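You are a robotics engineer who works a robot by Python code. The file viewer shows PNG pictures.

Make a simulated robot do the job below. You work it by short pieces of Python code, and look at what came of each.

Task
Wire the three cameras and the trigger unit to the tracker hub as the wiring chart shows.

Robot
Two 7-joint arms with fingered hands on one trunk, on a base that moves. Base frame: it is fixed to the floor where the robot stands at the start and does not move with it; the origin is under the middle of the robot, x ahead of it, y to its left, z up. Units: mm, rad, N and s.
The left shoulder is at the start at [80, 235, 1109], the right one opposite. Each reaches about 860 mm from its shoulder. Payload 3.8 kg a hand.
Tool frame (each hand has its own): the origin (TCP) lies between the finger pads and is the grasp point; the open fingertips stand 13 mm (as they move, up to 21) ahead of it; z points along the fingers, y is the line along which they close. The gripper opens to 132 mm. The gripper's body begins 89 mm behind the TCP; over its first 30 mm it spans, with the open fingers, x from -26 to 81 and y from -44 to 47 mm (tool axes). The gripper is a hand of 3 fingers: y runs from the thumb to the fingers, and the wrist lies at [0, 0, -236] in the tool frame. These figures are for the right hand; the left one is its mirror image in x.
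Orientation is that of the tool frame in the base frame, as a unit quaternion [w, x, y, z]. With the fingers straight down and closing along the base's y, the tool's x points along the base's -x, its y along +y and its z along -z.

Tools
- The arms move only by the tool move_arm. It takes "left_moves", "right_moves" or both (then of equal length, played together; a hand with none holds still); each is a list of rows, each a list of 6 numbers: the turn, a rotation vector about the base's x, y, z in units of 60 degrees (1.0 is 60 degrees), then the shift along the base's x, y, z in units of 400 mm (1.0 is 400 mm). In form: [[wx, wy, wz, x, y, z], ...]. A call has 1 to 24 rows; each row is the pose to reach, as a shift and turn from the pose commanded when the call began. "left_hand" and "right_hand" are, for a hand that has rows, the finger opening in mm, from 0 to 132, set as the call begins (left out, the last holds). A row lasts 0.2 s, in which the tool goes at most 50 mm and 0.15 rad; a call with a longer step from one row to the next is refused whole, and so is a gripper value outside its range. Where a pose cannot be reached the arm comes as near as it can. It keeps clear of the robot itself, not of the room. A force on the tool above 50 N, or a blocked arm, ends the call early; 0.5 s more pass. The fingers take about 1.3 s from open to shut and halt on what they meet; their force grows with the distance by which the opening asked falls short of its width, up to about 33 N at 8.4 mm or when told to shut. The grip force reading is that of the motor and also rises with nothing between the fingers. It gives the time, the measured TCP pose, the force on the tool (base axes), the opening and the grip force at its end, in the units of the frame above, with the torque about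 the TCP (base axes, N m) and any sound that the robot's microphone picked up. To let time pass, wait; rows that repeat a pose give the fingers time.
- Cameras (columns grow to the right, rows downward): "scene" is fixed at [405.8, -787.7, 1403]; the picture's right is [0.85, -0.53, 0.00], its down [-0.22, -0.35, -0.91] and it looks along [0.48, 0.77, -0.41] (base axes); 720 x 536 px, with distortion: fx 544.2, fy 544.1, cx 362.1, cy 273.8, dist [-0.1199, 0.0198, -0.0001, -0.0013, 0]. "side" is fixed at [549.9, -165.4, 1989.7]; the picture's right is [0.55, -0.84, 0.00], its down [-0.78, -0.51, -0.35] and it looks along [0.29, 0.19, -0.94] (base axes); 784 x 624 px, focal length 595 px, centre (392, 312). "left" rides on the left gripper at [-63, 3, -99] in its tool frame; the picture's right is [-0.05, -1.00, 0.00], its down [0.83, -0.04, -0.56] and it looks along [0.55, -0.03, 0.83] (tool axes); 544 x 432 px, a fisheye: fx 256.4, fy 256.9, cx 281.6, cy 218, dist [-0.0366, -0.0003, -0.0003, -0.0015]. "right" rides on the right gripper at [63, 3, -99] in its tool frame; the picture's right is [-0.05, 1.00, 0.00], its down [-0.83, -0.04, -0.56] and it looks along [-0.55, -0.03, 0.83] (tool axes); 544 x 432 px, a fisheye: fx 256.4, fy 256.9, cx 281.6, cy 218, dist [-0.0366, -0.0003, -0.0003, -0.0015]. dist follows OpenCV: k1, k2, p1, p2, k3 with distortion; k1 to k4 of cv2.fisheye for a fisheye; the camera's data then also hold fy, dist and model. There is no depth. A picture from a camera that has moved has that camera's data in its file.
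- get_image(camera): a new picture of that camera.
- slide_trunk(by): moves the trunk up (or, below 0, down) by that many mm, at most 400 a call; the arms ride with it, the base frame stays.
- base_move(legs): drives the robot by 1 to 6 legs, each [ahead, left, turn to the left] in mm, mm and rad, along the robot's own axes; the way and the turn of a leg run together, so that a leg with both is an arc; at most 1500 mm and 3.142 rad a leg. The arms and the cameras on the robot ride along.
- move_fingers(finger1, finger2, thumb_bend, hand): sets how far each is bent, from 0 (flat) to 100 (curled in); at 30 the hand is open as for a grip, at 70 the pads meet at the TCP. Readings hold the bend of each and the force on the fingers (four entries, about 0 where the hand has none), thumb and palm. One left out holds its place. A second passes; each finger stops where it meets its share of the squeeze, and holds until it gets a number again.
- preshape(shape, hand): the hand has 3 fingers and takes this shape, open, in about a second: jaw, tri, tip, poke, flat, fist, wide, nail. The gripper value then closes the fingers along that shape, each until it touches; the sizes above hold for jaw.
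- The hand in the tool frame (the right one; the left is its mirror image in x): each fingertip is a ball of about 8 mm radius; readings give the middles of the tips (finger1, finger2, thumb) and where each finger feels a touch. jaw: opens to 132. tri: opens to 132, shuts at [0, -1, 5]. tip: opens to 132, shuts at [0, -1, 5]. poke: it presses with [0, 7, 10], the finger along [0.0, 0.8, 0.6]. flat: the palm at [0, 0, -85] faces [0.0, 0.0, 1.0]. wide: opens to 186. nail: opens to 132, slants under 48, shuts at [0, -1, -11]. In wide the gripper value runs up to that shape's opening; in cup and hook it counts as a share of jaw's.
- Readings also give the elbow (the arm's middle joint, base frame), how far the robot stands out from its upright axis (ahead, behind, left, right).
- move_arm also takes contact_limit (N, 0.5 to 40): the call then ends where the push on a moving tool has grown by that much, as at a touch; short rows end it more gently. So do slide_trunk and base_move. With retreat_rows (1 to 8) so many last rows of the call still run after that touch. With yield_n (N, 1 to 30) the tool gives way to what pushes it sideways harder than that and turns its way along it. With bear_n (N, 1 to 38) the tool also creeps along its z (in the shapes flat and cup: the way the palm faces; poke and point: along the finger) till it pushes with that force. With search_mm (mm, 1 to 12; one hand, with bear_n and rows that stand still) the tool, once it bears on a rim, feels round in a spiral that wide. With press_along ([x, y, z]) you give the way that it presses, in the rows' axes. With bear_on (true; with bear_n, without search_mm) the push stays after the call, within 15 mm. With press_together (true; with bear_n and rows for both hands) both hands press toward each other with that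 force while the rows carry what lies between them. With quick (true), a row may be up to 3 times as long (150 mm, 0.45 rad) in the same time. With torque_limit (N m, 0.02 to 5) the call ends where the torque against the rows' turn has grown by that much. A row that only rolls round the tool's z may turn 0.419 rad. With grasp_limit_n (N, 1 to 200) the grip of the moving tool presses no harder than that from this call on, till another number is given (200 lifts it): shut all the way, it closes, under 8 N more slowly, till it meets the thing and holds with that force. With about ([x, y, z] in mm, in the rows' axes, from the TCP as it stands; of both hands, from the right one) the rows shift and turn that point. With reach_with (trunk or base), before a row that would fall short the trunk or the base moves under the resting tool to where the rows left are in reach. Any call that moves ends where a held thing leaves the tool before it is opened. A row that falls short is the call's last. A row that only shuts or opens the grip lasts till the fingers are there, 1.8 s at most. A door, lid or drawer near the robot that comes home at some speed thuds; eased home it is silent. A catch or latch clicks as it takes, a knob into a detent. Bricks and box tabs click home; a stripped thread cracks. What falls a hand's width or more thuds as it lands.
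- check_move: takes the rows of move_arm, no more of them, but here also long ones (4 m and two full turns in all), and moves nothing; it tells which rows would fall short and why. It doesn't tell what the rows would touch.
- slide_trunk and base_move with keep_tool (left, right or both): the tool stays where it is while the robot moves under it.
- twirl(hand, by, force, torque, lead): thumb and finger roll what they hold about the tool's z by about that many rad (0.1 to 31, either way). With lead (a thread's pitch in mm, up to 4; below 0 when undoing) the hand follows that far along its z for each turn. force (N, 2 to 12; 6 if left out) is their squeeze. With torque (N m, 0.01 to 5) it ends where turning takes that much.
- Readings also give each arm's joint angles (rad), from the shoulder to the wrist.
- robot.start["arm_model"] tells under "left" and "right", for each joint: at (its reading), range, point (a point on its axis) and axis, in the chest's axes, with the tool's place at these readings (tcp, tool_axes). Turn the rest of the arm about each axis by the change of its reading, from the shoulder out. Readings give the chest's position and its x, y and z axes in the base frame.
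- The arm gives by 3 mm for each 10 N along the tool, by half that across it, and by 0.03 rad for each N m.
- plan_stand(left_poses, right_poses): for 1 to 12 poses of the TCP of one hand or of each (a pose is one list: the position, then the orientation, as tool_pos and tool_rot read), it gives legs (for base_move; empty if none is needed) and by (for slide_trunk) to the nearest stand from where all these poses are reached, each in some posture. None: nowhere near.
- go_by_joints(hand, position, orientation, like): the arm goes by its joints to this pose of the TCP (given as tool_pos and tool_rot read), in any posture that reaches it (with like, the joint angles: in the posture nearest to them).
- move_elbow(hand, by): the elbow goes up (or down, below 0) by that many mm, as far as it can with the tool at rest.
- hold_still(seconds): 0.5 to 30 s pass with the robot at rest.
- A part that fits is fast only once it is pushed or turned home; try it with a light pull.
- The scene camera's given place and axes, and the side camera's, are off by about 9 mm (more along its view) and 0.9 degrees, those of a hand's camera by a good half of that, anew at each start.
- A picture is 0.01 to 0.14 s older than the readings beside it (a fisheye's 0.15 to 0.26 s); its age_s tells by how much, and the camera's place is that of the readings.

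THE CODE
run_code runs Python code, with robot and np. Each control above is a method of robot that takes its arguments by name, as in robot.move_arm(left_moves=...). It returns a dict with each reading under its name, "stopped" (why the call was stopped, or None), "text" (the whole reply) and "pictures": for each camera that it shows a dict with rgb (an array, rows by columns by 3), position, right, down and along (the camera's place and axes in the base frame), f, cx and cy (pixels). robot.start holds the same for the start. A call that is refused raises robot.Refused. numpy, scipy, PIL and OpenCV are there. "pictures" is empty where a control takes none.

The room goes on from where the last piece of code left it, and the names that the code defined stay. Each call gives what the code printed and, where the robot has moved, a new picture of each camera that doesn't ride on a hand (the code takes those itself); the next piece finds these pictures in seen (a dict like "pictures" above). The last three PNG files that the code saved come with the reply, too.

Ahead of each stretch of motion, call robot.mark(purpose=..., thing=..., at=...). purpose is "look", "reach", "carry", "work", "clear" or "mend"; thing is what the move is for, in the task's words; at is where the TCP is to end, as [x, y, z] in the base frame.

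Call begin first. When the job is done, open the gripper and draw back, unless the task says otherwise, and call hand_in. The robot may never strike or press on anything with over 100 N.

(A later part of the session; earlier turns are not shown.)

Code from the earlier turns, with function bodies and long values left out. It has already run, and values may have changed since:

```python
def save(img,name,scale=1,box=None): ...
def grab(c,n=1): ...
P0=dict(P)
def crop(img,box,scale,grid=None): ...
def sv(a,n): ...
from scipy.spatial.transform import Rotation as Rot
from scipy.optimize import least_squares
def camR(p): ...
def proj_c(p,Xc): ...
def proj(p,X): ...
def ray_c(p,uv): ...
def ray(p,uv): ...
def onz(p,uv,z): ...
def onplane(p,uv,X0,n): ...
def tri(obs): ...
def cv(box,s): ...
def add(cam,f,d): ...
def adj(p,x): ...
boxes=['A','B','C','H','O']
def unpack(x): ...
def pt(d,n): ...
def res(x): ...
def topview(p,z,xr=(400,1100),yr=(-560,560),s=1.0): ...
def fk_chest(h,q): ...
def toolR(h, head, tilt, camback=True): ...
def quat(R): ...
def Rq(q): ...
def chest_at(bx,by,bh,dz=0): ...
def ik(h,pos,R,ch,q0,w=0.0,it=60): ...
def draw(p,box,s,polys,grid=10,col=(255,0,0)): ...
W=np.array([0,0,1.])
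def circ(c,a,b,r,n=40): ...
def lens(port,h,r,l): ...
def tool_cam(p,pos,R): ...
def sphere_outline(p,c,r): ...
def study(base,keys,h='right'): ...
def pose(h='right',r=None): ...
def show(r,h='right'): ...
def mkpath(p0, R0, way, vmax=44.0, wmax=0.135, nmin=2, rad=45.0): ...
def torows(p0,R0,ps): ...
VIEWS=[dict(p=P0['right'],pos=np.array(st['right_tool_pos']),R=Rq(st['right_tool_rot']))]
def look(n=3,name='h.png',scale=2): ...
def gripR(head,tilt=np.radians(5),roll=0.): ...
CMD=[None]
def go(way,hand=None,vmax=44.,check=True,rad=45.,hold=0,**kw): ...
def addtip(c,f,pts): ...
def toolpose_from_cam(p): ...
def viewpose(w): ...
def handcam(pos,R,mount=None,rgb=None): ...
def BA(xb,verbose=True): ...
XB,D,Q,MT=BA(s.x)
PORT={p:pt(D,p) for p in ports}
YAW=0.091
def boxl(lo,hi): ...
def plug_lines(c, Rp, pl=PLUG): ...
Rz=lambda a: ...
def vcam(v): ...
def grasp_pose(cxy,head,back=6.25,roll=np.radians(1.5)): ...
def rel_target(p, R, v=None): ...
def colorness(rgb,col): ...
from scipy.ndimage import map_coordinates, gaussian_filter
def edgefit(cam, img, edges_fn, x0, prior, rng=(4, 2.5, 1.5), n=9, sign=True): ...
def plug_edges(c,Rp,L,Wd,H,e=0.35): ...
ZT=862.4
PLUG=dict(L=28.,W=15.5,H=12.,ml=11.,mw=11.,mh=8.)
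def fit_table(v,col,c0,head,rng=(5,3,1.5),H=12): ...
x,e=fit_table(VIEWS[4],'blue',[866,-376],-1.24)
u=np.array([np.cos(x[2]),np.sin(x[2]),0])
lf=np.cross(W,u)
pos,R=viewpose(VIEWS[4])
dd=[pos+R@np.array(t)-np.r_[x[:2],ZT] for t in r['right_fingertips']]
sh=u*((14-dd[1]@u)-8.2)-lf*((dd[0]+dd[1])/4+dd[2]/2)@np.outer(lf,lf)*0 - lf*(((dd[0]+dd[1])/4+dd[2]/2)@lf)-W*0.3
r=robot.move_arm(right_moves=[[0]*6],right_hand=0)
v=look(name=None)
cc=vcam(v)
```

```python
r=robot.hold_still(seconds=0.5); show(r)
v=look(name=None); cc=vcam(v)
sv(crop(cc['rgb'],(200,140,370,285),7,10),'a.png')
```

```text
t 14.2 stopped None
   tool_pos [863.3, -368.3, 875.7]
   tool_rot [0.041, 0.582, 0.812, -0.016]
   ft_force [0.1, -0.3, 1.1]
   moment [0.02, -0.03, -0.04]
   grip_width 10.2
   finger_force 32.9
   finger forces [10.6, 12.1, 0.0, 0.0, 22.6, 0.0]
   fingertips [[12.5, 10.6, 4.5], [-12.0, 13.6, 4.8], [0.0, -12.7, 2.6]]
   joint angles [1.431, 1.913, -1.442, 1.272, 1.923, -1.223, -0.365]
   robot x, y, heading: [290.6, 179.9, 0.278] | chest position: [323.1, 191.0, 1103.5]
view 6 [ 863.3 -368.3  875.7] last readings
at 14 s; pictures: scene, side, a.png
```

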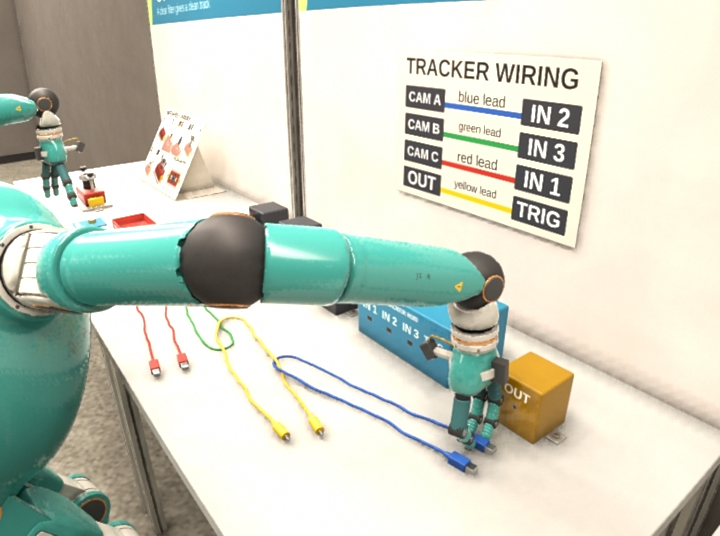

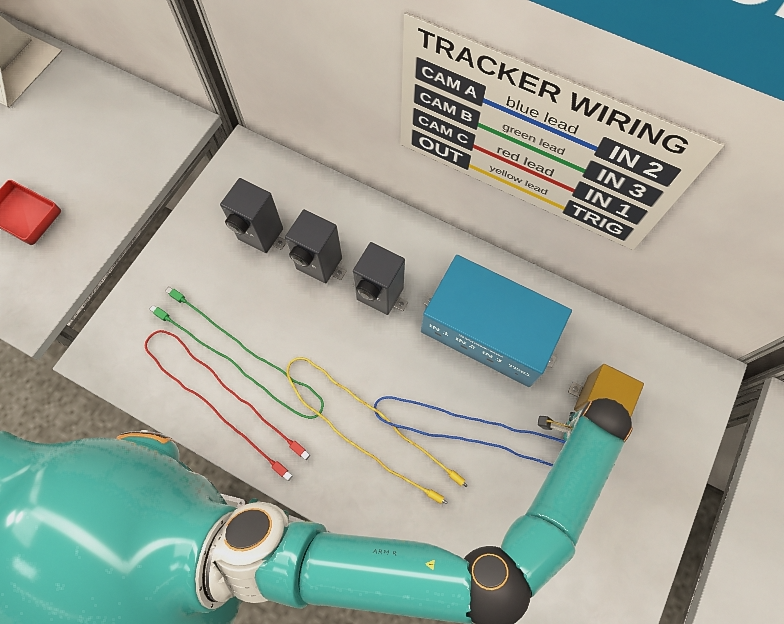

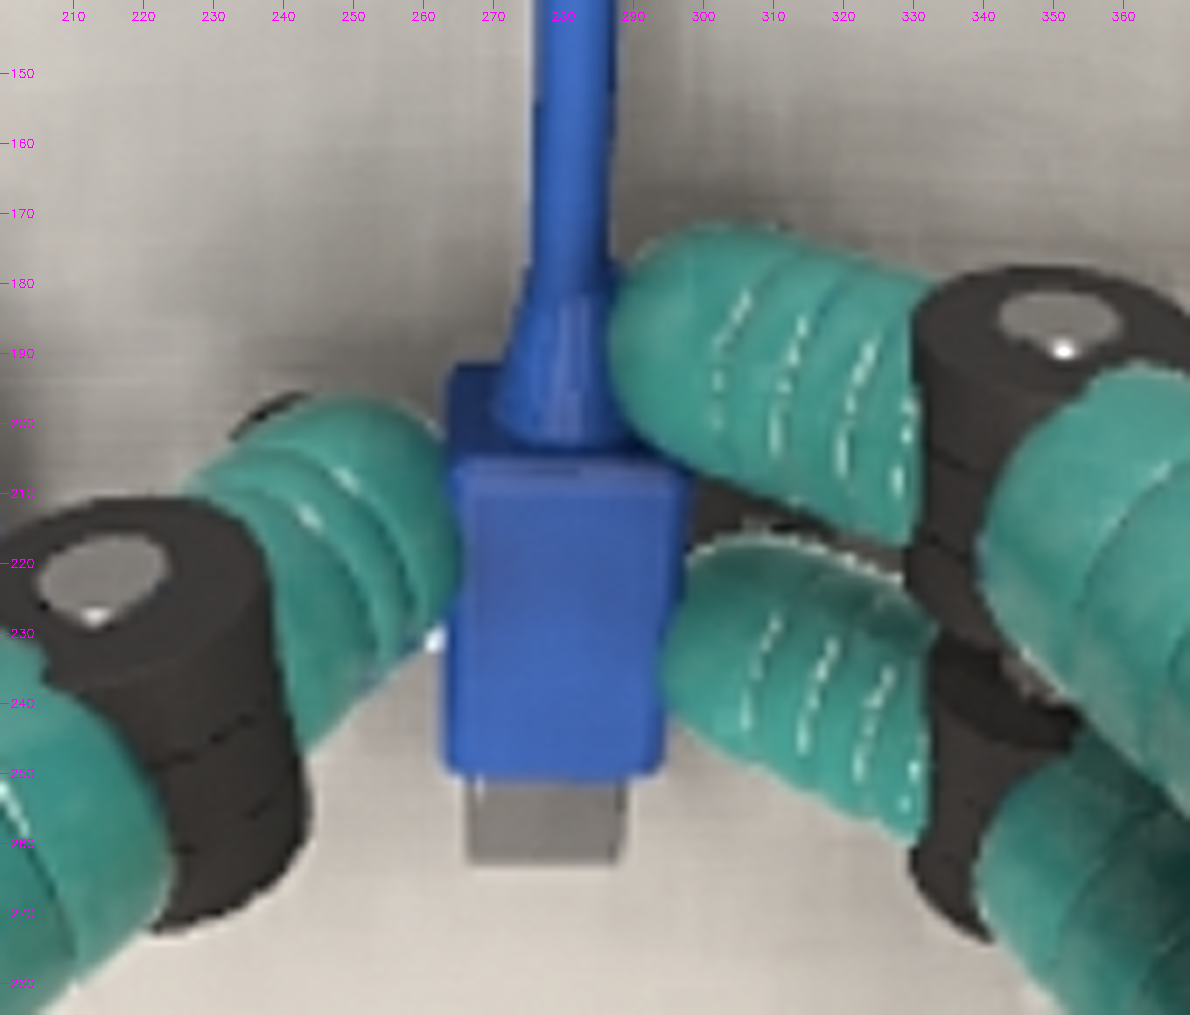

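```python
def metal_edges(c,Rp,ml,mw,mh,L=28):
    P_=lambda a,b,z:c+Rp@np.array([L/2+a,b,z]); I=P_(ml/2+1,0,mh/2)
    return [(P_(3.5,mw/2,mh/2-.3),P_(ml-1,mw/2,mh/2-.3),I),(P_(3.5,-mw/2,mh/2-.3),P_(ml-1,-mw/2,mh/2-.3),I),(P_(ml,-mw/2+1.5,mh/2),P_(ml,mw/2-1.5,mh/2),I)]
x4,e=fit_table(VIEWS[4],'blue',[866,-376],-1.24); c4=vcam(VIEWS[4])
for i in (3,4):
    xx,e=fit_table(VIEWS[i],'blue',[866,-376],-1.24); ci=vcam(VIEWS[i])
    print(edgefit(ci,-colorness(ci['rgb'],'gray'),lambda y:metal_edges(np.r_[xx[:2],ZT+6],Rz(xx[2]),y[0],y[1],8),np.array([11,11.]),np.array([3,3]),sign=False))
def edgefit2(cam,sets,x0,prior,rng=(4,2.5,1.5),n=9):
    x=np.array(x0,float); ts=np.linspace(0,1,n)[:,None]; imgs=[gaussian_filter(s_[0],0.6) for s_ in sets]
    for rg in rng:
        meas=[]
        for (im,fn,sign),img in zip(sets,imgs):
          for A,B,I in fn(x):
            uv=proj(cam,A+(B-A)*ts); t=uv[-1]-uv[0]; nn=np.array([-t[1],t[0]])/np.linalg.norm(t)
            if (proj(cam,I)[0]-uv[n//2])@nn>0: nn=-nn
            ss=np.arange(-rg-1,rg+1.01,0.1); m=[]
            for q in uv:
                pr=map_coordinates(img,[q[1]+ss*nn[1],q[0]+ss*nn[0]],order=3,prefilter=False); g=-np.gradient(pr)
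                if not sign: g=np.abs(g)
                k=10+np.argmax(g[10:-10]); m.append(q+ss[k]*nn)
            meas.append((np.array(m),nn))
        def res(x):
            E=sum([s_[1](x) for s_ in sets],[])
            return np.concatenate([((proj(cam,A+(B-A)*ts)-m)@nn)/0.5 for (A,B,I),(m,nn) in zip(E,meas)]+[(x-x0)/prior])
        s=least_squares(res,x,loss='cauchy'); x=s.x
    return x,np.sqrt(np.mean(s.fun[:-len(x)]**2))*.5
def held_edges(c,Rp,L=28.1,Wd=15.5,H=12,e=0.35):
    P_=lambda a,b,z:c+Rp@np.array([a,b,z]); I=P_(0,0,H/2-e); z=H/2-1
    return [(P_(-L/2+1.5,Wd/2,z),P_(-L/2+10,Wd/2,z),I),(P_(L/2-11,-Wd/2,z),P_(L/2-2,-Wd/2,z),I),
            (P_(L/2-e,-Wd/2+2,H/2-e),P_(L/2-e,Wd/2-2,H/2-e),I),
            (P_(-L/2+e,-Wd/2+1.2,-H/2+e),P_(-L/2+e,-5,-H/2+e),I)]
def reartop(c,Rp,L=28.1,Wd=15.5,H=12,e=0.35):
    P_=lambda a,b,z:c+Rp@np.array([a,b,z]); return [(P_(-L/2+e,-Wd/2+2,H/2-e),P_(-L/2+e,Wd/2-2,H/2-e),P_(0,0,H/2))]
def fit_held(v,col,c0,R0,prior,rng=(4,2.5,1.5),name='a.png'):
    cam=dict(MT); cam['rgb']=v['p']['rgb']; g=colorness(cam['rgb'],'gray')
    cr=lambda x:(c0+R0@x[:3],R0@Rot.from_rotvec(x[3:]).as_matrix())
    x,e=edgefit2(cam,[(colorness(cam['rgb'],col),lambda x:held_edges(*cr(x)),True),(g,lambda x:metal_edges(*cr(x),MET[0],MET[1],8),False),(g,lambda x:reartop(*cr(x)),True)],np.zeros(6),np.array(prior),rng=rng)
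    c,Rp=cr(x); print('held: shift',x[:3],'roll,pitch,yaw deg',np.degrees(x[3:]),'rms',round(e,2),'c',c)
    if name: sv(draw(cam,(225,165,335,285),8,plug_lines(c,Rp,dict(PLUG,ml=MET[0],mw=MET[1])),10),name)
    return c,Rp
MET=[11,11]
pos,R=viewpose(VIEWS[4]); c0=R.T@(np.r_[x4[:2],ZT+6]-pos); R0=R.T@Rz(x4[2]); print(c0,R0)
HC,HR=fit_held(VIEWS[6],'blue',c0,R0@Rz(-0.07),[3,3,.3,.02,.01,.1])
```

```text
(array([11.08, 11.74]), np.float64(0.527208073289701))
(array([10.71, 11.63]), np.float64(0.33367468846124443))
[-6.83  0.72  7.87] [[-1.    0.01 -0.09]
 [ 0.    1.    0.02]
 [ 0.09  0.02 -1.  ]]
held: shift [-0.05 -1.66  1.39] roll,pitch,yaw deg [-0.42 -0.72 -1.49] rms 0.58 c [-6.79 -0.9   6.44]
at 14 s; pictures: a.png
```

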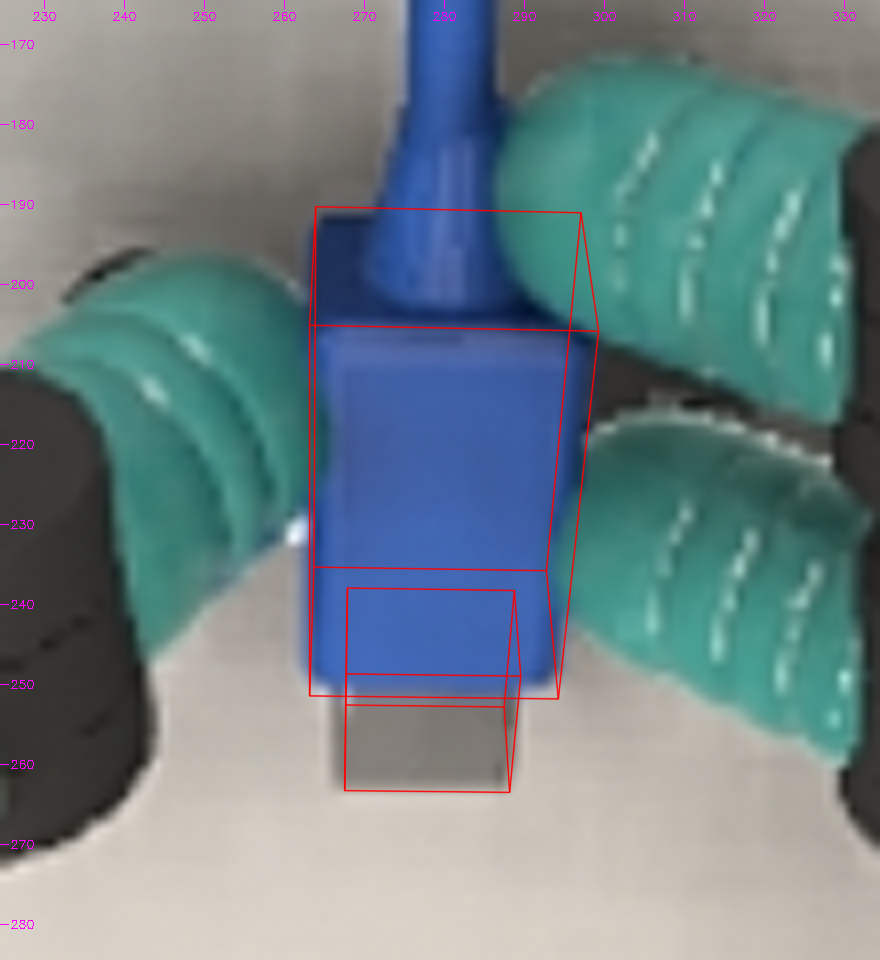

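```python
MET=[10.9,11.7]
HC,HR=fit_held(VIEWS[6],'blue',c0-np.array([0,0,.6]),R0@Rz(-0.09),[3,3,.2,.01,.005,.1],name=None)
print(HR.round(3).tolist())
DZ=-2.8
def plugpose(port,gap,yaw=None,lat=0,up=0):
    # tool pose that puts the plug's tip 'gap' mm before the port
    Rp=Rz(YAW if yaw is None else yaw); c=port-Rp[:,0]*(gap+12+14)+Rp[:,1]*lat+W*up
    R=Rp@HR.T; return c-R@HC,R
pt_,Rt=plugpose(PORT['CA']+W*DZ,35); print(pt_,Rt)
p0,Rs=CMD[0]
def mixR(Ra,Rb,t): return Rot.from_rotvec(Rot.from_matrix(Rb@Ra.T).as_rotvec()*t).as_matrix()@Ra
way=[(p0+np.array([-3,6,45]),Rs),(np.array([812,-255,950.]),mixR(Rs,Rt,0.45)),(np.array([790,20,955.]),mixR(Rs,Rt,0.9)),(np.array([778,330,930.]),Rt),(pt_,Rt)]
ps=mkpath(p0,Rs,way,vmax=47,rad=70); print(len(ps)); print(np.array([p for p,_ in ps]).round())
print(robot.check_move(right_moves=torows(p0,Rs,ps))['text'])
```

```text
held: shift [ 0.7  -1.6   0.05] roll,pitch,yaw deg [-0.13 -1.5  -1.25] rms 0.32 c [-7.4  -0.93  7.24]
[[-0.993, -0.106, -0.06], [-0.107, 0.994, 0.026], [0.057, 0.032, -0.998]]
[793.   380.16 910.9 ] [[-0.98 -0.2   0.05]
 [-0.2   0.98  0.04]
 [-0.06  0.03 -1.  ]]
21
[[ 860. -367.  893.]
 [ 853. -352.  920.]
 [ 844. -329.  930.]
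 [ 834. -306.  936.]
 [ 824. -284.  942.]
 [ 816. -256.  947.]
 [ 809. -214.  951.]
 [ 805. -168.  952.]
 [ 801. -121.  952.]
 [ 798.  -75.  953.]
 [ 794.  -28.  954.]
 [ 791.   18.  954.]
 [ 788.   65.  951.]
 [ 786.  111.  948.]
 [ 785.  158.  944.]
 [ 783.  204.  940.]
 [ 781.  251.  936.]
 [ 780.  297.  932.]
 [ 782.  340.  925.]
 [ 789.  367.  916.]
 [ 793.  380.  911.]]
every row is in reach
right fingertips at the last pose, as now bent (base frame): [[782.0, 389.0, 905.0], [805.0, 396.0, 906.0], [798.0, 369.0, 907.0]]
at 14 s; pictures: scene, side
```

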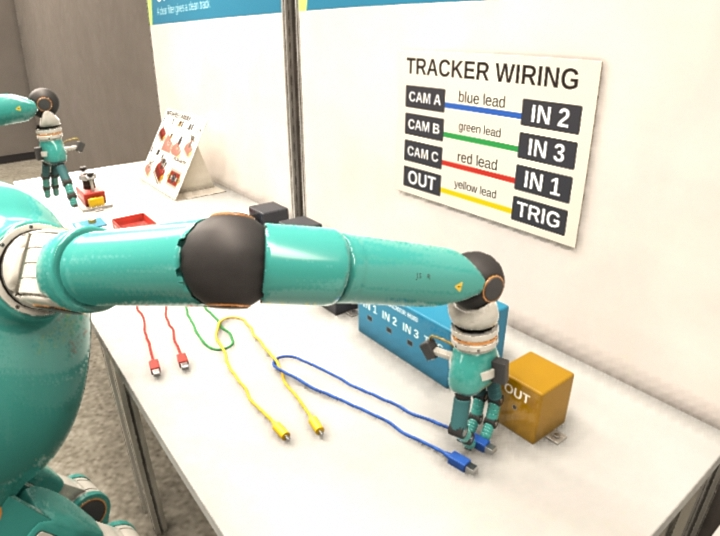

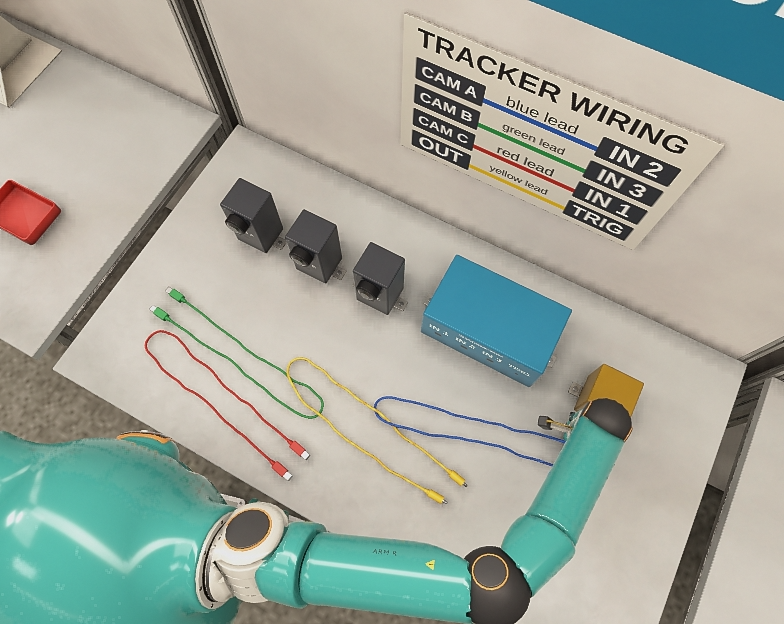

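```python
_=fit_held(VIEWS[4],'blue',c0,R0,[3,3,.2,.01,.005,.1],name=None)
robot.mark(purpose='carry',thing='blue lead to CAM A',at=list(map(float,pt_)))
r=go(way,vmax=47,rad=70,check=False,hold=1)
v=look(); 
HC2,HR2=fit_held(v,'blue',HC,HR,[3,3,.2,.01,.005,.1])
```

```text
held: shift [ 0.06  0.02 -0.04] roll,pitch,yaw deg [-0.08  0.31 -0.2 ] rms 0.41 c [-6.89  0.74  7.92]
t 16.7 stopped stopped in row 10 (right hand): the held thing left the tool; the commanded pose is now the measured one
   tool_pos [808.5, -165.4, 949.3]
   tool_rot [0.035, 0.188, 0.982, 0.002]
   ft_force [0.4, -0.1, 0.4]
   moment [0.01, 0.0, -0.02]
   grip_width 0.0
   finger_force 29.5
   finger forces [0.0, 0.0, 0.0, 0.0, 0.0, 0.0]
   fingertips [[12.7, 0.0, 2.8], [-12.3, 5.3, 5.0], [-0.3, -3.3, 1.3]]
   joint angles [1.606, 2.028, -1.216, 1.962, 1.831, -1.405, -0.56]
   right joints allow a turn about the tool's z of: [3.491, -2.443] | robot x, y, heading: [290.5, 179.7, 0.278] | chest position: [321.6, 189.3, 1103.6] | heard: thud | stopped in row 10 (right hand): the held thing left the tool; the commanded pose is now the measured one
view 7 [ 808.5 -165.4  949.3] last readings
held: shift [-2.65 -1.98  0.  ] roll,pitch,yaw deg [-18.     3.35  -0.63] rms 1.08 c [-4.56 -2.61  7.03]
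at 17 s; pictures: scene, side, h.png, a.png
```

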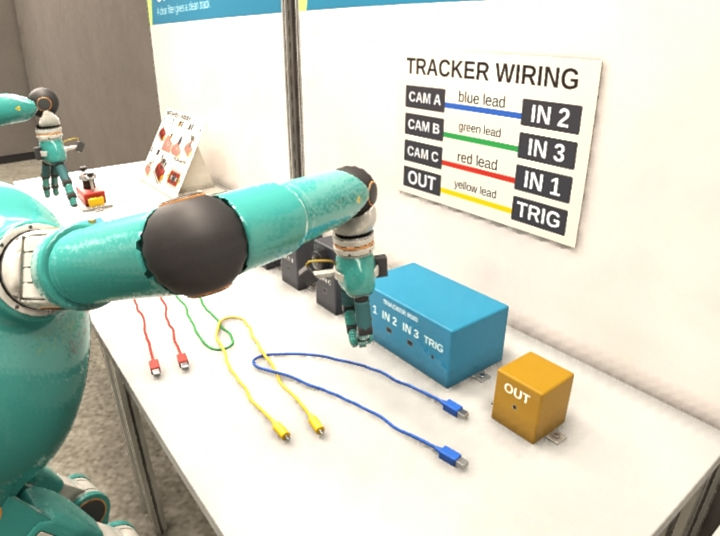

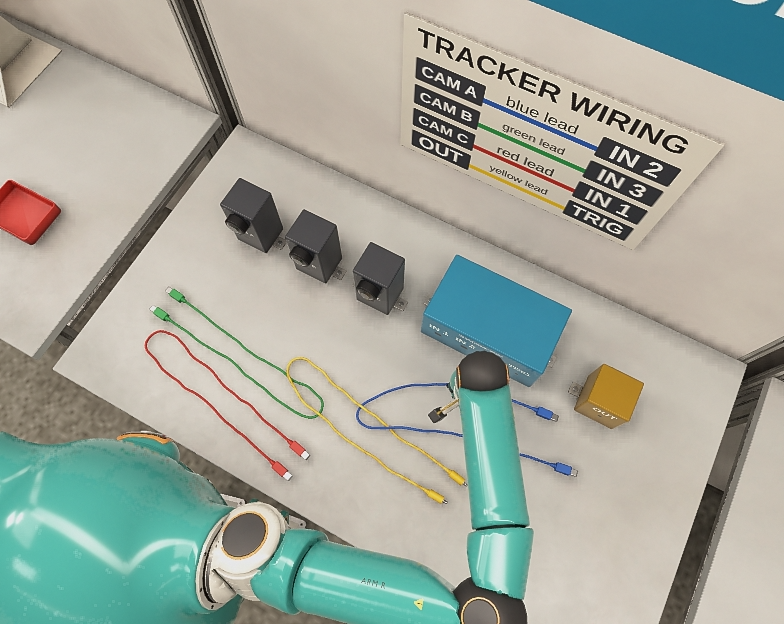

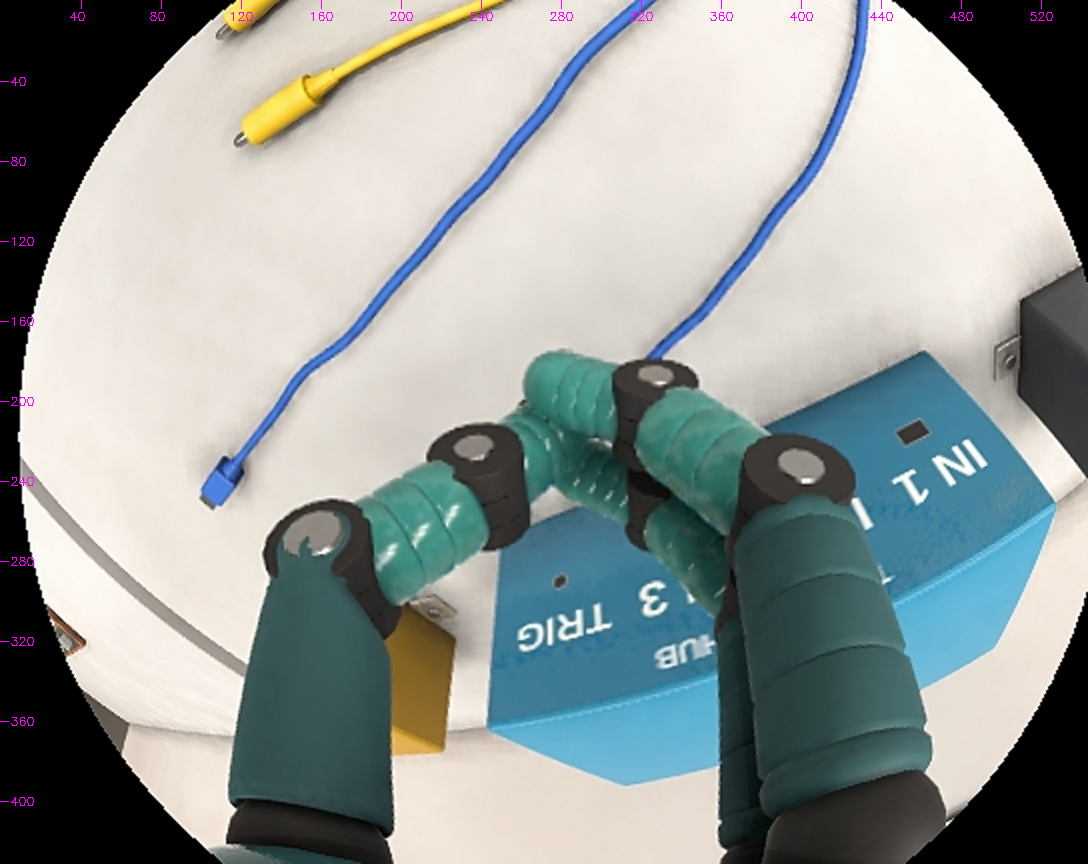

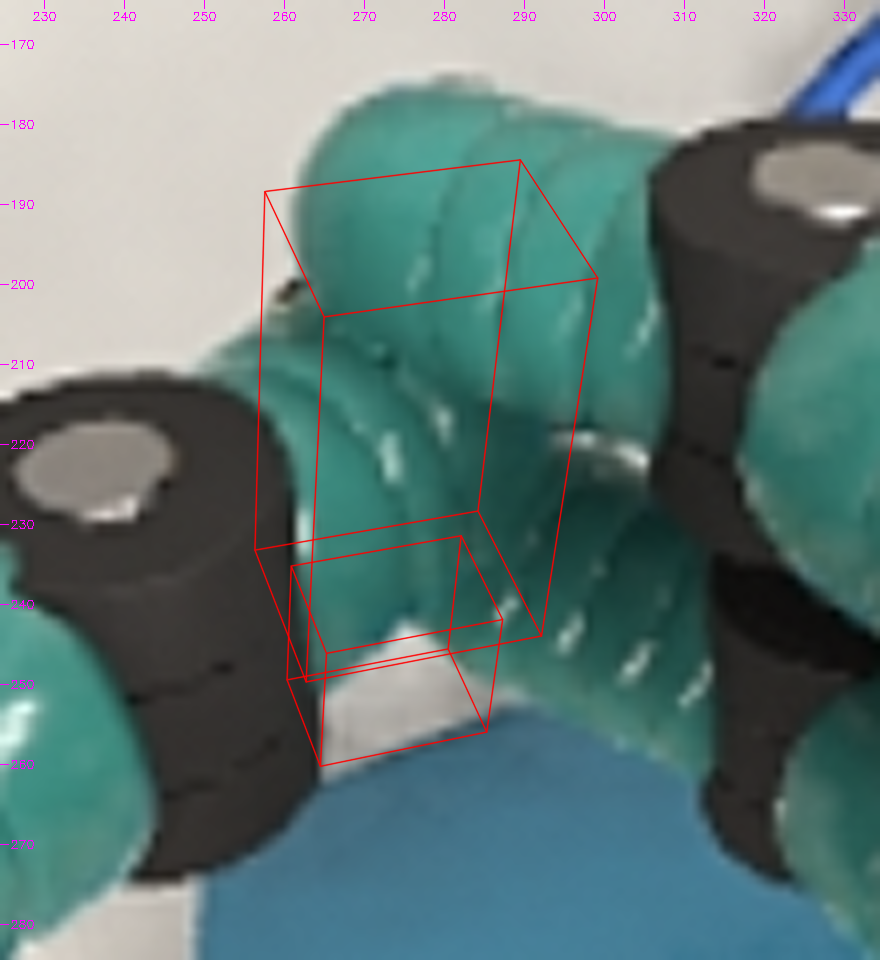

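```python
def fixed(n=3):
    for c in('side','scene'): Q[c]=dict(Q[c]); Q[c]['rgb']=grab(c,n)['rgb']
fixed()
sv(topview(Q['side'],872,xr=(760,930),yr=(-420,-220),s=5),'a.png')
sv(crop(Q['scene']['rgb'],(420,385,490,480),11,10),'b.png')
```

```text
at 17 s; pictures: a.png, b.png
```

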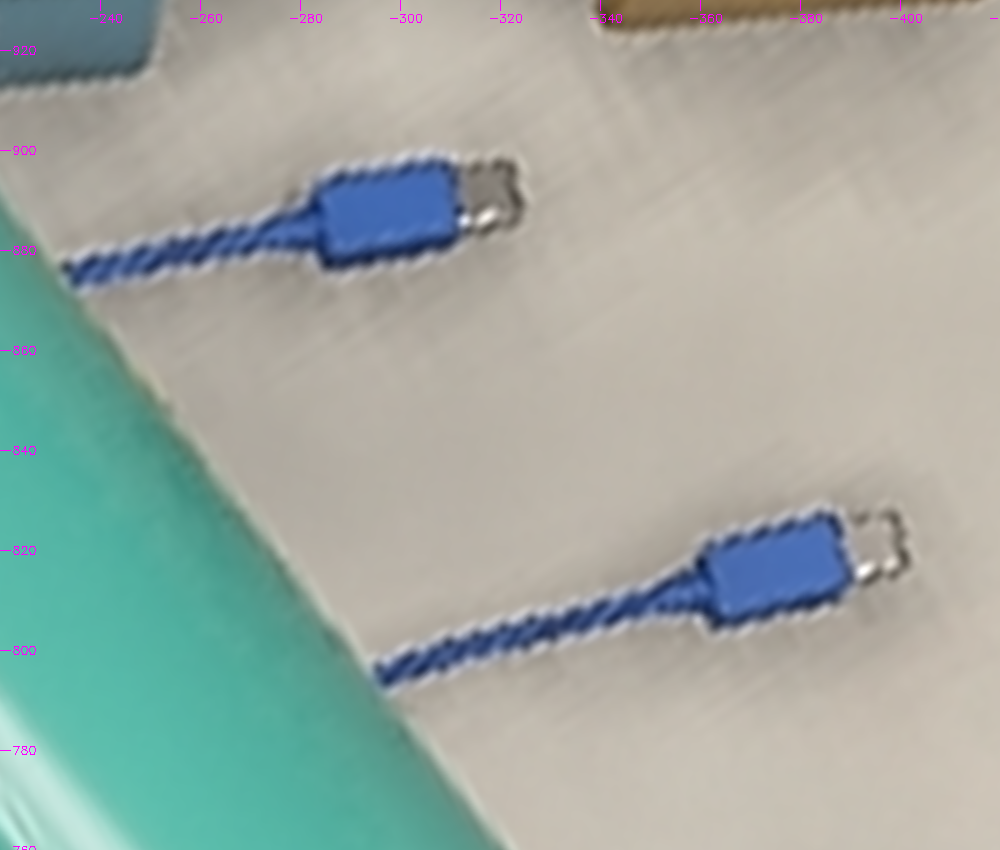

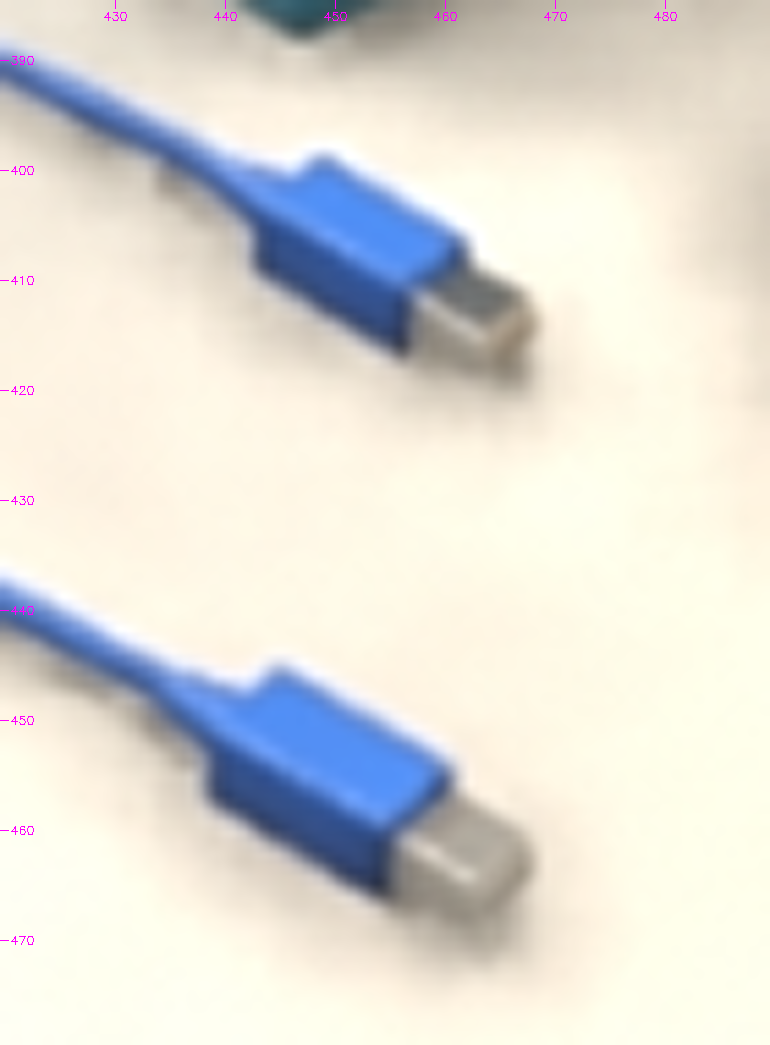

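```python
def hand_spheres(w):
    S_=[]
    for x,sg in((12,1),(-12,1),(0,-1)):
        J=[(26,-93,13),(41+.2*w,-47,12.5),(22+.45*w,-15,10.5),(8+w/2,5,8)]
        for a,b in zip(J[:-1],J[1:]):
            for t in np.linspace(0,1,6):
                q=np.array(a)*(1-t)+np.array(b)*t; S_.append((x,sg*q[0],q[1],q[2]))
    for x in(-20,0,20):
        for y in(-38,-19,0,19,39):
            for z in(-96,-115,-135): S_.append((x,y,z,8))
    S_+=[(63,3,-97,22),(45,3,-110,10)]+[(-39,y,z,6) for y in(-12,0,12) for z in(-113,-135)]
    return np.array(S_,float)
def clearance(pos,R,w=16,verbose=False):
    S_=hand_spheres(w); X=pos+S_[:,:3]@R.T; out={}
    for b in boxes:
        d=D[b]; L_=(X-np.r_[d[:2],ZT])@Rz(d[2]); q=np.abs(L_-np.array([d[4]/2,0,d[5]/2]))-np.array([d[4],d[3],d[5]])/2
        dist=np.linalg.norm(np.maximum(q,0),axis=1)+np.minimum(q.max(1),0)-S_[:,3]; out[b]=(round(dist.min(),1),S_[dist.argmin(),:3].round().tolist())
        if b in'ABC':
            q=np.stack([np.abs(L_[:,0]+9.5)-9.5,np.hypot(L_[:,1],L_[:,2]-109.7)-22],1)
            dist=np.linalg.norm(np.maximum(q,0),axis=1)+np.minimum(q.max(1),0)-S_[:,3]; out[b+'lens']=(round(dist.min(),1),S_[dist.argmin(),:3].round().tolist())
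    return sorted(out.items(),key=lambda kv:kv[1][0])[:2]
def path_clear(way,w,start=None,**kw):
    p0,R0=start or CMD[0] or pose(); ps=mkpath(p0,R0,way,**kw); ps=[(p0,R0)]+ps
    fine=[(a[0]*(1-t)+b[0]*t,mixR(a[1],b[1],t)) for a,b in zip(ps[:-1],ps[1:]) for t in(.33,.66,1)]
    return min([(clearance(p,R,w)[0],p.round().tolist()) for p,R in fine],key=lambda a:a[0][1][0])
def grasp_pose(cxy,head,back=1.5,roll=np.radians(2.0),tilt=np.radians(3.5)):
    Rg=gripR(head,tilt=tilt,roll=roll); u=np.array([np.cos(head),np.sin(head),0])
    return np.array([cxy[0],cxy[1],ZT+8.2])-u*back-Rg@np.array([0,-0.5,5.]),Rg
pg,Rg=grasp_pose([887.5,-297],-1.41); print(pg,clearance(pg,Rg,24))
way=[(np.array([850,-280,935.]),mixR(pose()[1],Rg,0.9)),(pg+np.array([-3,-1,24]),Rg)]
print(path_clear(way,24,rad=50))
```

```text
[ 887.53 -295.17  875.61] [('H', (np.float64(7.1), [20.0, 39.0, -96.0])), ('O', (np.float64(30.5), [-12.0, 33.0, -15.0]))]
(('H', (np.float64(4.9), [12.0, 46.0, -47.0])), [870.0, -289.0, 915.0])
at 17 s; pictures: none, as the robot has not moved
```

```python
TILT=np.radians(4.5); ROLL=np.radians(2.0)
pg,Rg=grasp_pose([887.5,-297],-1.41,tilt=TILT,roll=ROLL)
way=[(np.array([835,-305,935.]),mixR(pose()[1],Rg,0.95)),(pg+np.array([-2,-2,22]),Rg)]
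print(path_clear(way,24,rad=45))
robot.mark(purpose='mend',thing='blue lead, pick up the dropped plug',at=list(map(float,pg)))
r=go(way,hand=24,rad=45,vmax=40,hold=2)
v=look(name=None)
x,e=fit_table(v,'blue',[887.5,-297],-1.41,rng=(8,4,2)); print(x,e)
sv(draw(vcam(v),(170,110,400,280),5,plug_lines(np.r_[x[:2],ZT+6],Rz(x[2])),20),'a.png')
```

```text
(('H', (np.float64(12.5), [12.0, 38.0, -65.0])), [886.0, -297.0, 898.0])
t 20.2 stopped None
   tool_pos [886.1, -297.5, 901.6]
   tool_rot [0.04, 0.65, 0.759, -0.014]
   ft_force [0.1, 0.7, -0.6]
   moment [-0.02, 0.03, 0.03]
   grip_width 22.7
   finger_force 0.1
   finger forces [0.0, 0.0, 0.1, 0.0, 0.0, 0.0]
   fingertips [[12.4, 19.6, 5.1], [-11.6, 19.8, 4.9], [-0.4, -21.1, 4.3]]
   joint angles [1.449, 1.861, -1.272, 1.393, 1.805, -1.351, 0.031]
   right joints allow a turn about the tool's z of: [2.967, -2.967] | robot x, y, heading: [290.6, 179.9, 0.278] | chest position: [321.8, 189.8, 1103.5]
view 8 [ 886.1 -297.5  901.6] last readings
[ 888.37 -298.43   -1.39   28.55   15.81] 0.20979301477392628
at 20 s; pictures: scene, side, a.png
```

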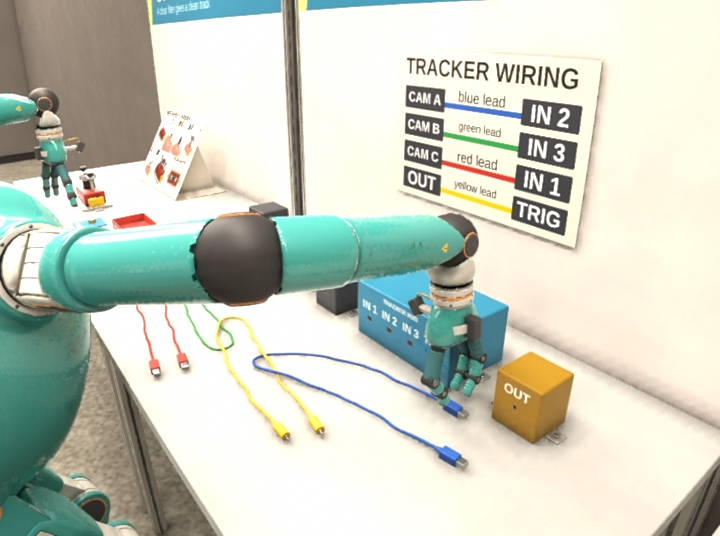

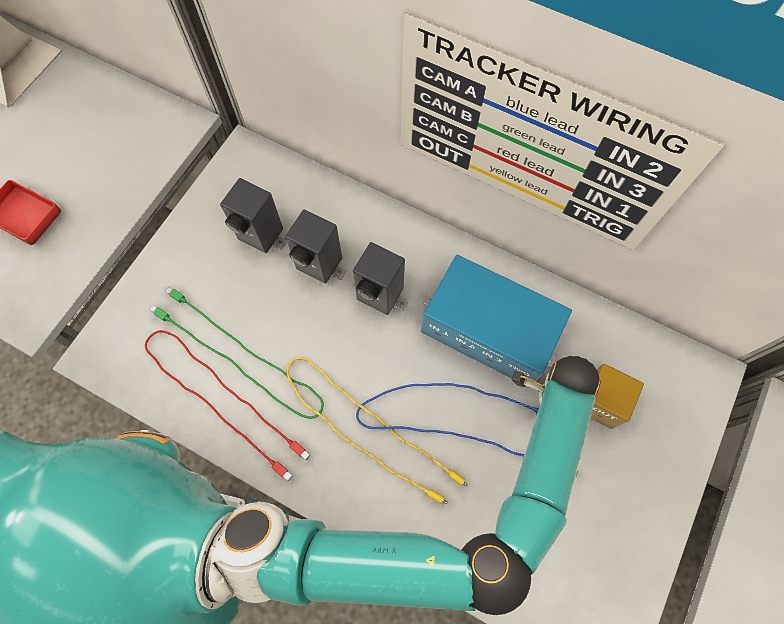

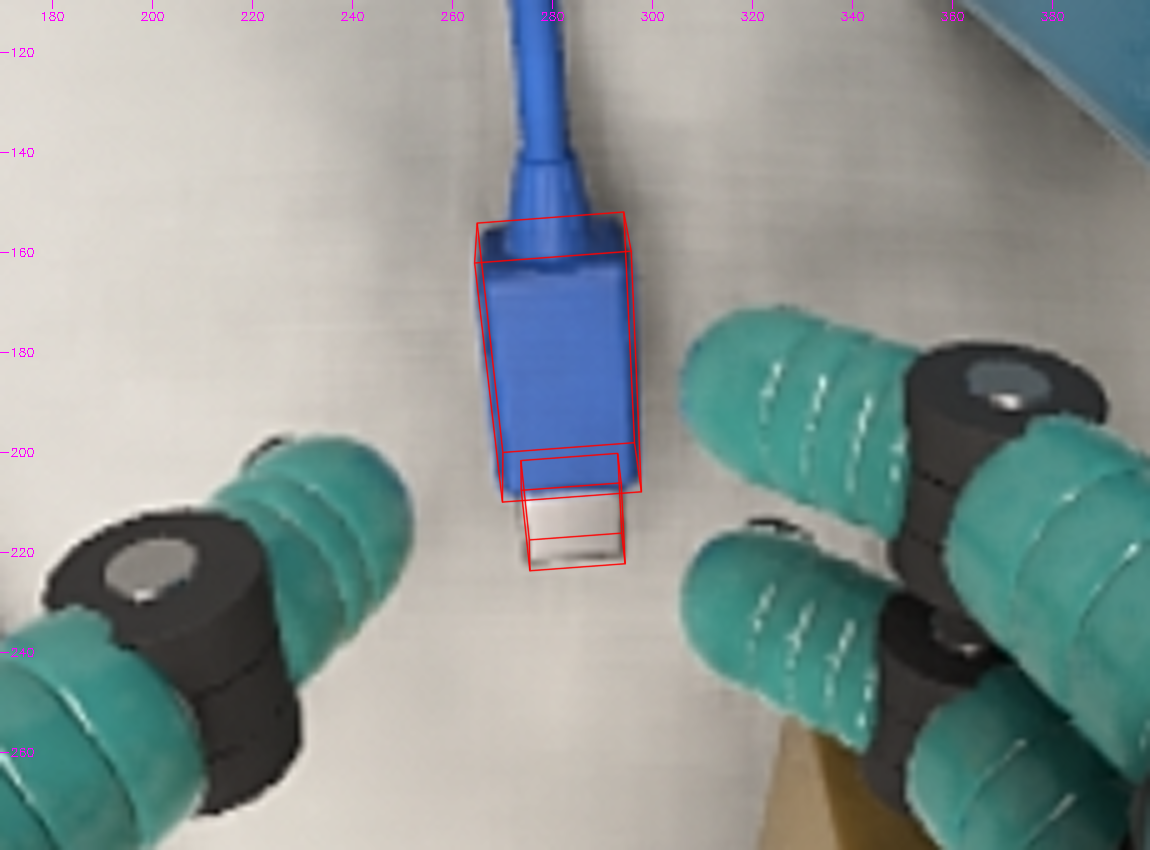

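```python
def fit_table2(v,col,c0,head,rng=(6,3,1.5),sz=1.5):
    cc=vcam(v); img=colorness(cc['rgb'],col)
    x,e=edgefit(cc,img,lambda x:plug_edges(np.r_[x[:2],ZT+6+x[3]],Rz(x[2]),28.1,15.5,12),np.r_[c0[:2],head,0],np.array([8,8,.15,sz]),rng=rng)
    return x,e
def tips_on_plug(v,x,tips=((12.2,19.7,5),(-12,19.8,5),(0,-21,4.3))):
    pos,R=viewpose(v); u=np.array([np.cos(x[2]),np.sin(x[2]),0]); lf=np.cross(W,u)
    dd=[pos+R@np.array(t)-np.r_[x[:2],ZT+x[3]] for t in tips]
    a=np.array([(14-d@u,d@lf,d[2]) for d in dd]); print('rear,front,thumb: from front / side / height',a.round(1).tolist()); return a,u,lf
x,e=fit_table2(v,'blue',x[:2],x[2]); print(x,e,viewpose(v)[0])
pg,Rg=grasp_pose(x[:2],x[2],back=1.0,tilt=TILT,roll=ROLL); pg=pg+W*x[3]
r=go([rel_target(pg-W*2.0,Rg)],vmax=6,contact_limit=3,hold=1)
v=look(name=None); print(viewpose(v)[0])
x,e=fit_table2(v,'blue',x[:2],x[2]); print(x,e); a,u,lf=tips_on_plug(v,x)
sv(draw(vcam(v),(200,140,370,285),7,plug_lines(np.r_[x[:2],ZT+6+x[3]],Rz(x[2])),10),'a.png')
```

```text
[ 888.21 -297.43   -1.39    1.74] 0.20387986088250123 [ 886.82 -298.03  901.34]
t 22.3 stopped stopped in row 8 (right hand): the force on the tool changed by as much as was asked; the commanded pose now lies on the row's line, as far along as the tool got
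   tool_pos [888.4, -295.1, 876.4]
   tool_rot [0.041, 0.643, 0.765, -0.015]
   ft_force [-1.0, 0.4, 0.5]
   moment [0.01, -0.01, 0.04]
   grip_width 23.5
   finger_force 0.1
   finger forces [0.0, 0.0, 0.1, 0.1, 0.5, 0.0]
   fingertips [[12.4, 19.6, 5.1], [-11.6, 19.8, 4.9], [-0.4, -21.1, 4.3]]
   joint angles [1.408, 1.84, -1.29, 1.393, 1.806, -1.288, 0.021]
   right joints allow a turn about the tool's z of: [2.967, -2.967] | robot x, y, heading: [290.6, 179.9, 0.278] | chest position: [321.8, 189.8, 1103.5] | stopped in row 8 (right hand): the force on the tool changed by as much as was asked; the commanded pose now lies on the row's line, as far along as the tool got
view 9 [ 888.4 -295.1  876.4] last readings
[ 888.74 -294.96  876.33]
[ 888.27 -296.36   -1.4     1.59] 0.15407903082564997
rear,front,thumb: from front / side / height [[27.0, 20.6, 7.0], [2.9, 20.6, 9.0], [14.9, -20.2, 7.4]]
at 22 s; pictures: scene, side, a.png
```

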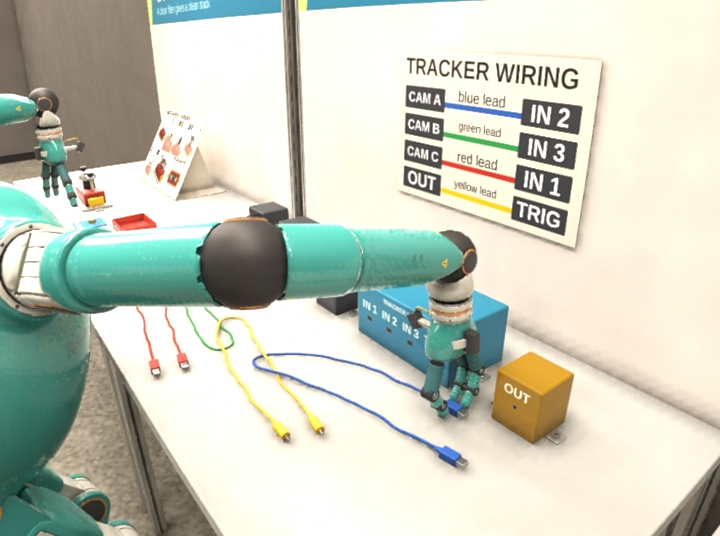

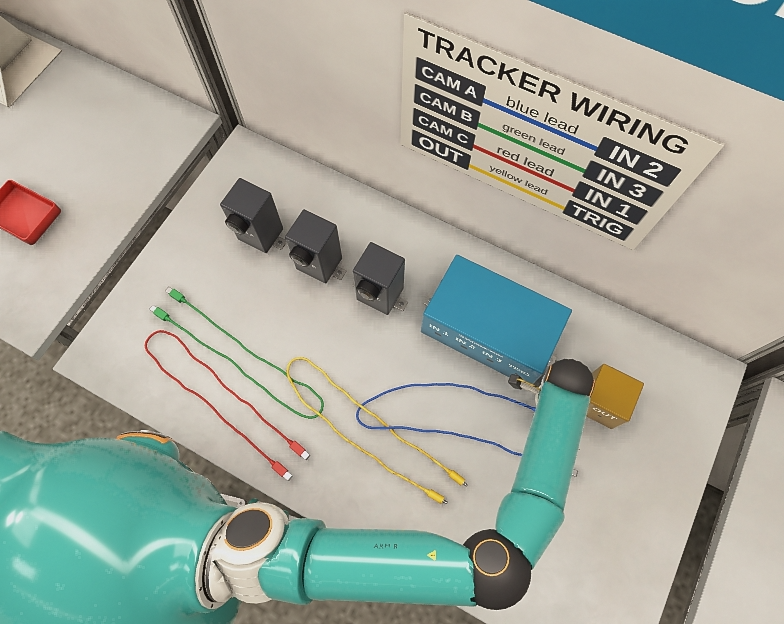

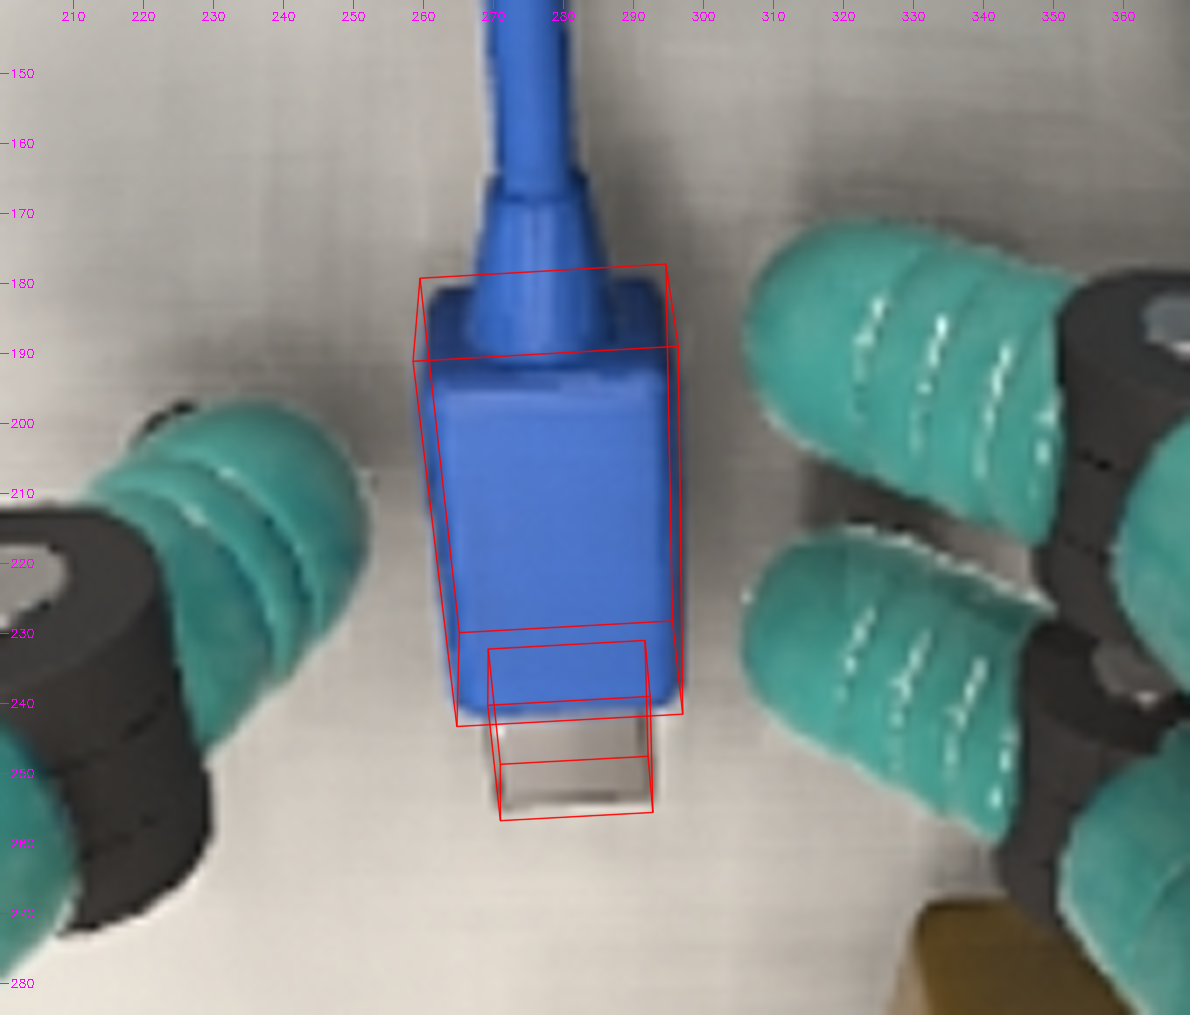

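```python
pos,R=viewpose(v); c0=R.T@(np.r_[x[:2],ZT+6+x[3]]-pos); R0=R.T@Rz(x[2]); print(c0)
r=robot.move_arm(right_moves=[[0]*6]*3,right_hand=0); show(r)
v1=look(name=None)
def held_edges(c,Rp,L=28.1,Wd=15.5,H=12,e=0.35):
    P_=lambda a,b,z:c+Rp@np.array([a,b,z]); I=P_(0,0,H/2-e); z=H/2-1
    return [(P_(-L/2+4,Wd/2,z),P_(-L/2+16,Wd/2,z),I),(P_(L/2-8,-Wd/2,z),P_(L/2-2,-Wd/2,z),I),
            (P_(L/2-e,-Wd/2+2,H/2-e),P_(L/2-e,Wd/2-2,H/2-e),I),
            (P_(-L/2+e,-Wd/2+1.2,-H/2+e),P_(-L/2+e,-5,-H/2+e),I)]
HC,HR=fit_held(v1,'blue',c0,R0,[3,3,.3,.02,.01,.1],name=None)
p0,Rs=pose()
robot.mark(purpose='carry',thing='blue lead to CAM A',at=[793.,380.,911.])
r=go([(p0+np.array([-2,0,14]),Rs)],vmax=8,hold=4,check=False)
v2=look(name=None); HC2,HR2=fit_held(v2,'blue',HC,HR,[3,3,.3,.02,.01,.1],name=None)
sv(np.hstack([crop(w['p']['rgb'],(235,160,325,275),7,10) for w in(v1,v2)]),'a.png')
```

```text
[-0.77 -0.89  6.4 ]
t 23.8 stopped None
   tool_pos [888.4, -295.2, 876.2]
   tool_rot [0.041, 0.643, 0.765, -0.015]
   ft_force [-0.6, -0.4, -0.4]
   moment [0.01, 0.02, 0.01]
   grip_width 12.3
   finger_force 33.1
   finger forces [15.8, 15.6, 0.0, 0.1, 31.6, 0.0]
   fingertips [[11.9, 12.9, 6.0], [-12.1, 13.3, 5.7], [-0.1, -12.5, 2.9]]
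   joint angles [1.408, 1.84, -1.29, 1.395, 1.806, -1.286, 0.021]
   right joints allow a turn about the tool's z of: [2.967, -2.967] | robot x, y, heading: [290.6, 179.9, 0.278] | chest position: [321.8, 189.8, 1103.6]
view 10 [ 888.4 -295.2  876.2] last readings
held: shift [0.16 0.31 0.95] roll,pitch,yaw deg [-0.91  0.3  -0.02] rms 0.44 c [-1.01 -0.55  5.48]
t 25.1 stopped None
   tool_pos [885.0, -295.4, 888.7]
   tool_rot [0.042, 0.643, 0.765, -0.014]
   ft_force [-0.7, -0.3, -0.3]
   moment [0.01, -0.01, 0.02]
   grip_width 12.3
   finger_force 33.5
   finger forces [15.8, 15.7, 0.0, 0.0, 31.4, 0.0]
   fingertips [[11.9, 12.9, 6.0], [-12.1, 13.3, 5.7], [-0.1, -12.5, 2.9]]
   joint angles [1.422, 1.857, -1.272, 1.401, 1.806, -1.319, 0.021]
   right joints allow a turn about the tool's z of: [2.967, -2.967] | robot x, y, heading: [290.6, 179.9, 0.278] | chest position: [321.8, 189.8, 1103.6]
view 11 [ 885.  -295.4  888.7] last readings
held: shift [-0.03 -0.13  0.02] roll,pitch,yaw deg [-0.52  0.09  0.13] rms 0.41 c [-0.98 -0.68  5.45]
at 25 s; pictures: scene, side, a.png
```

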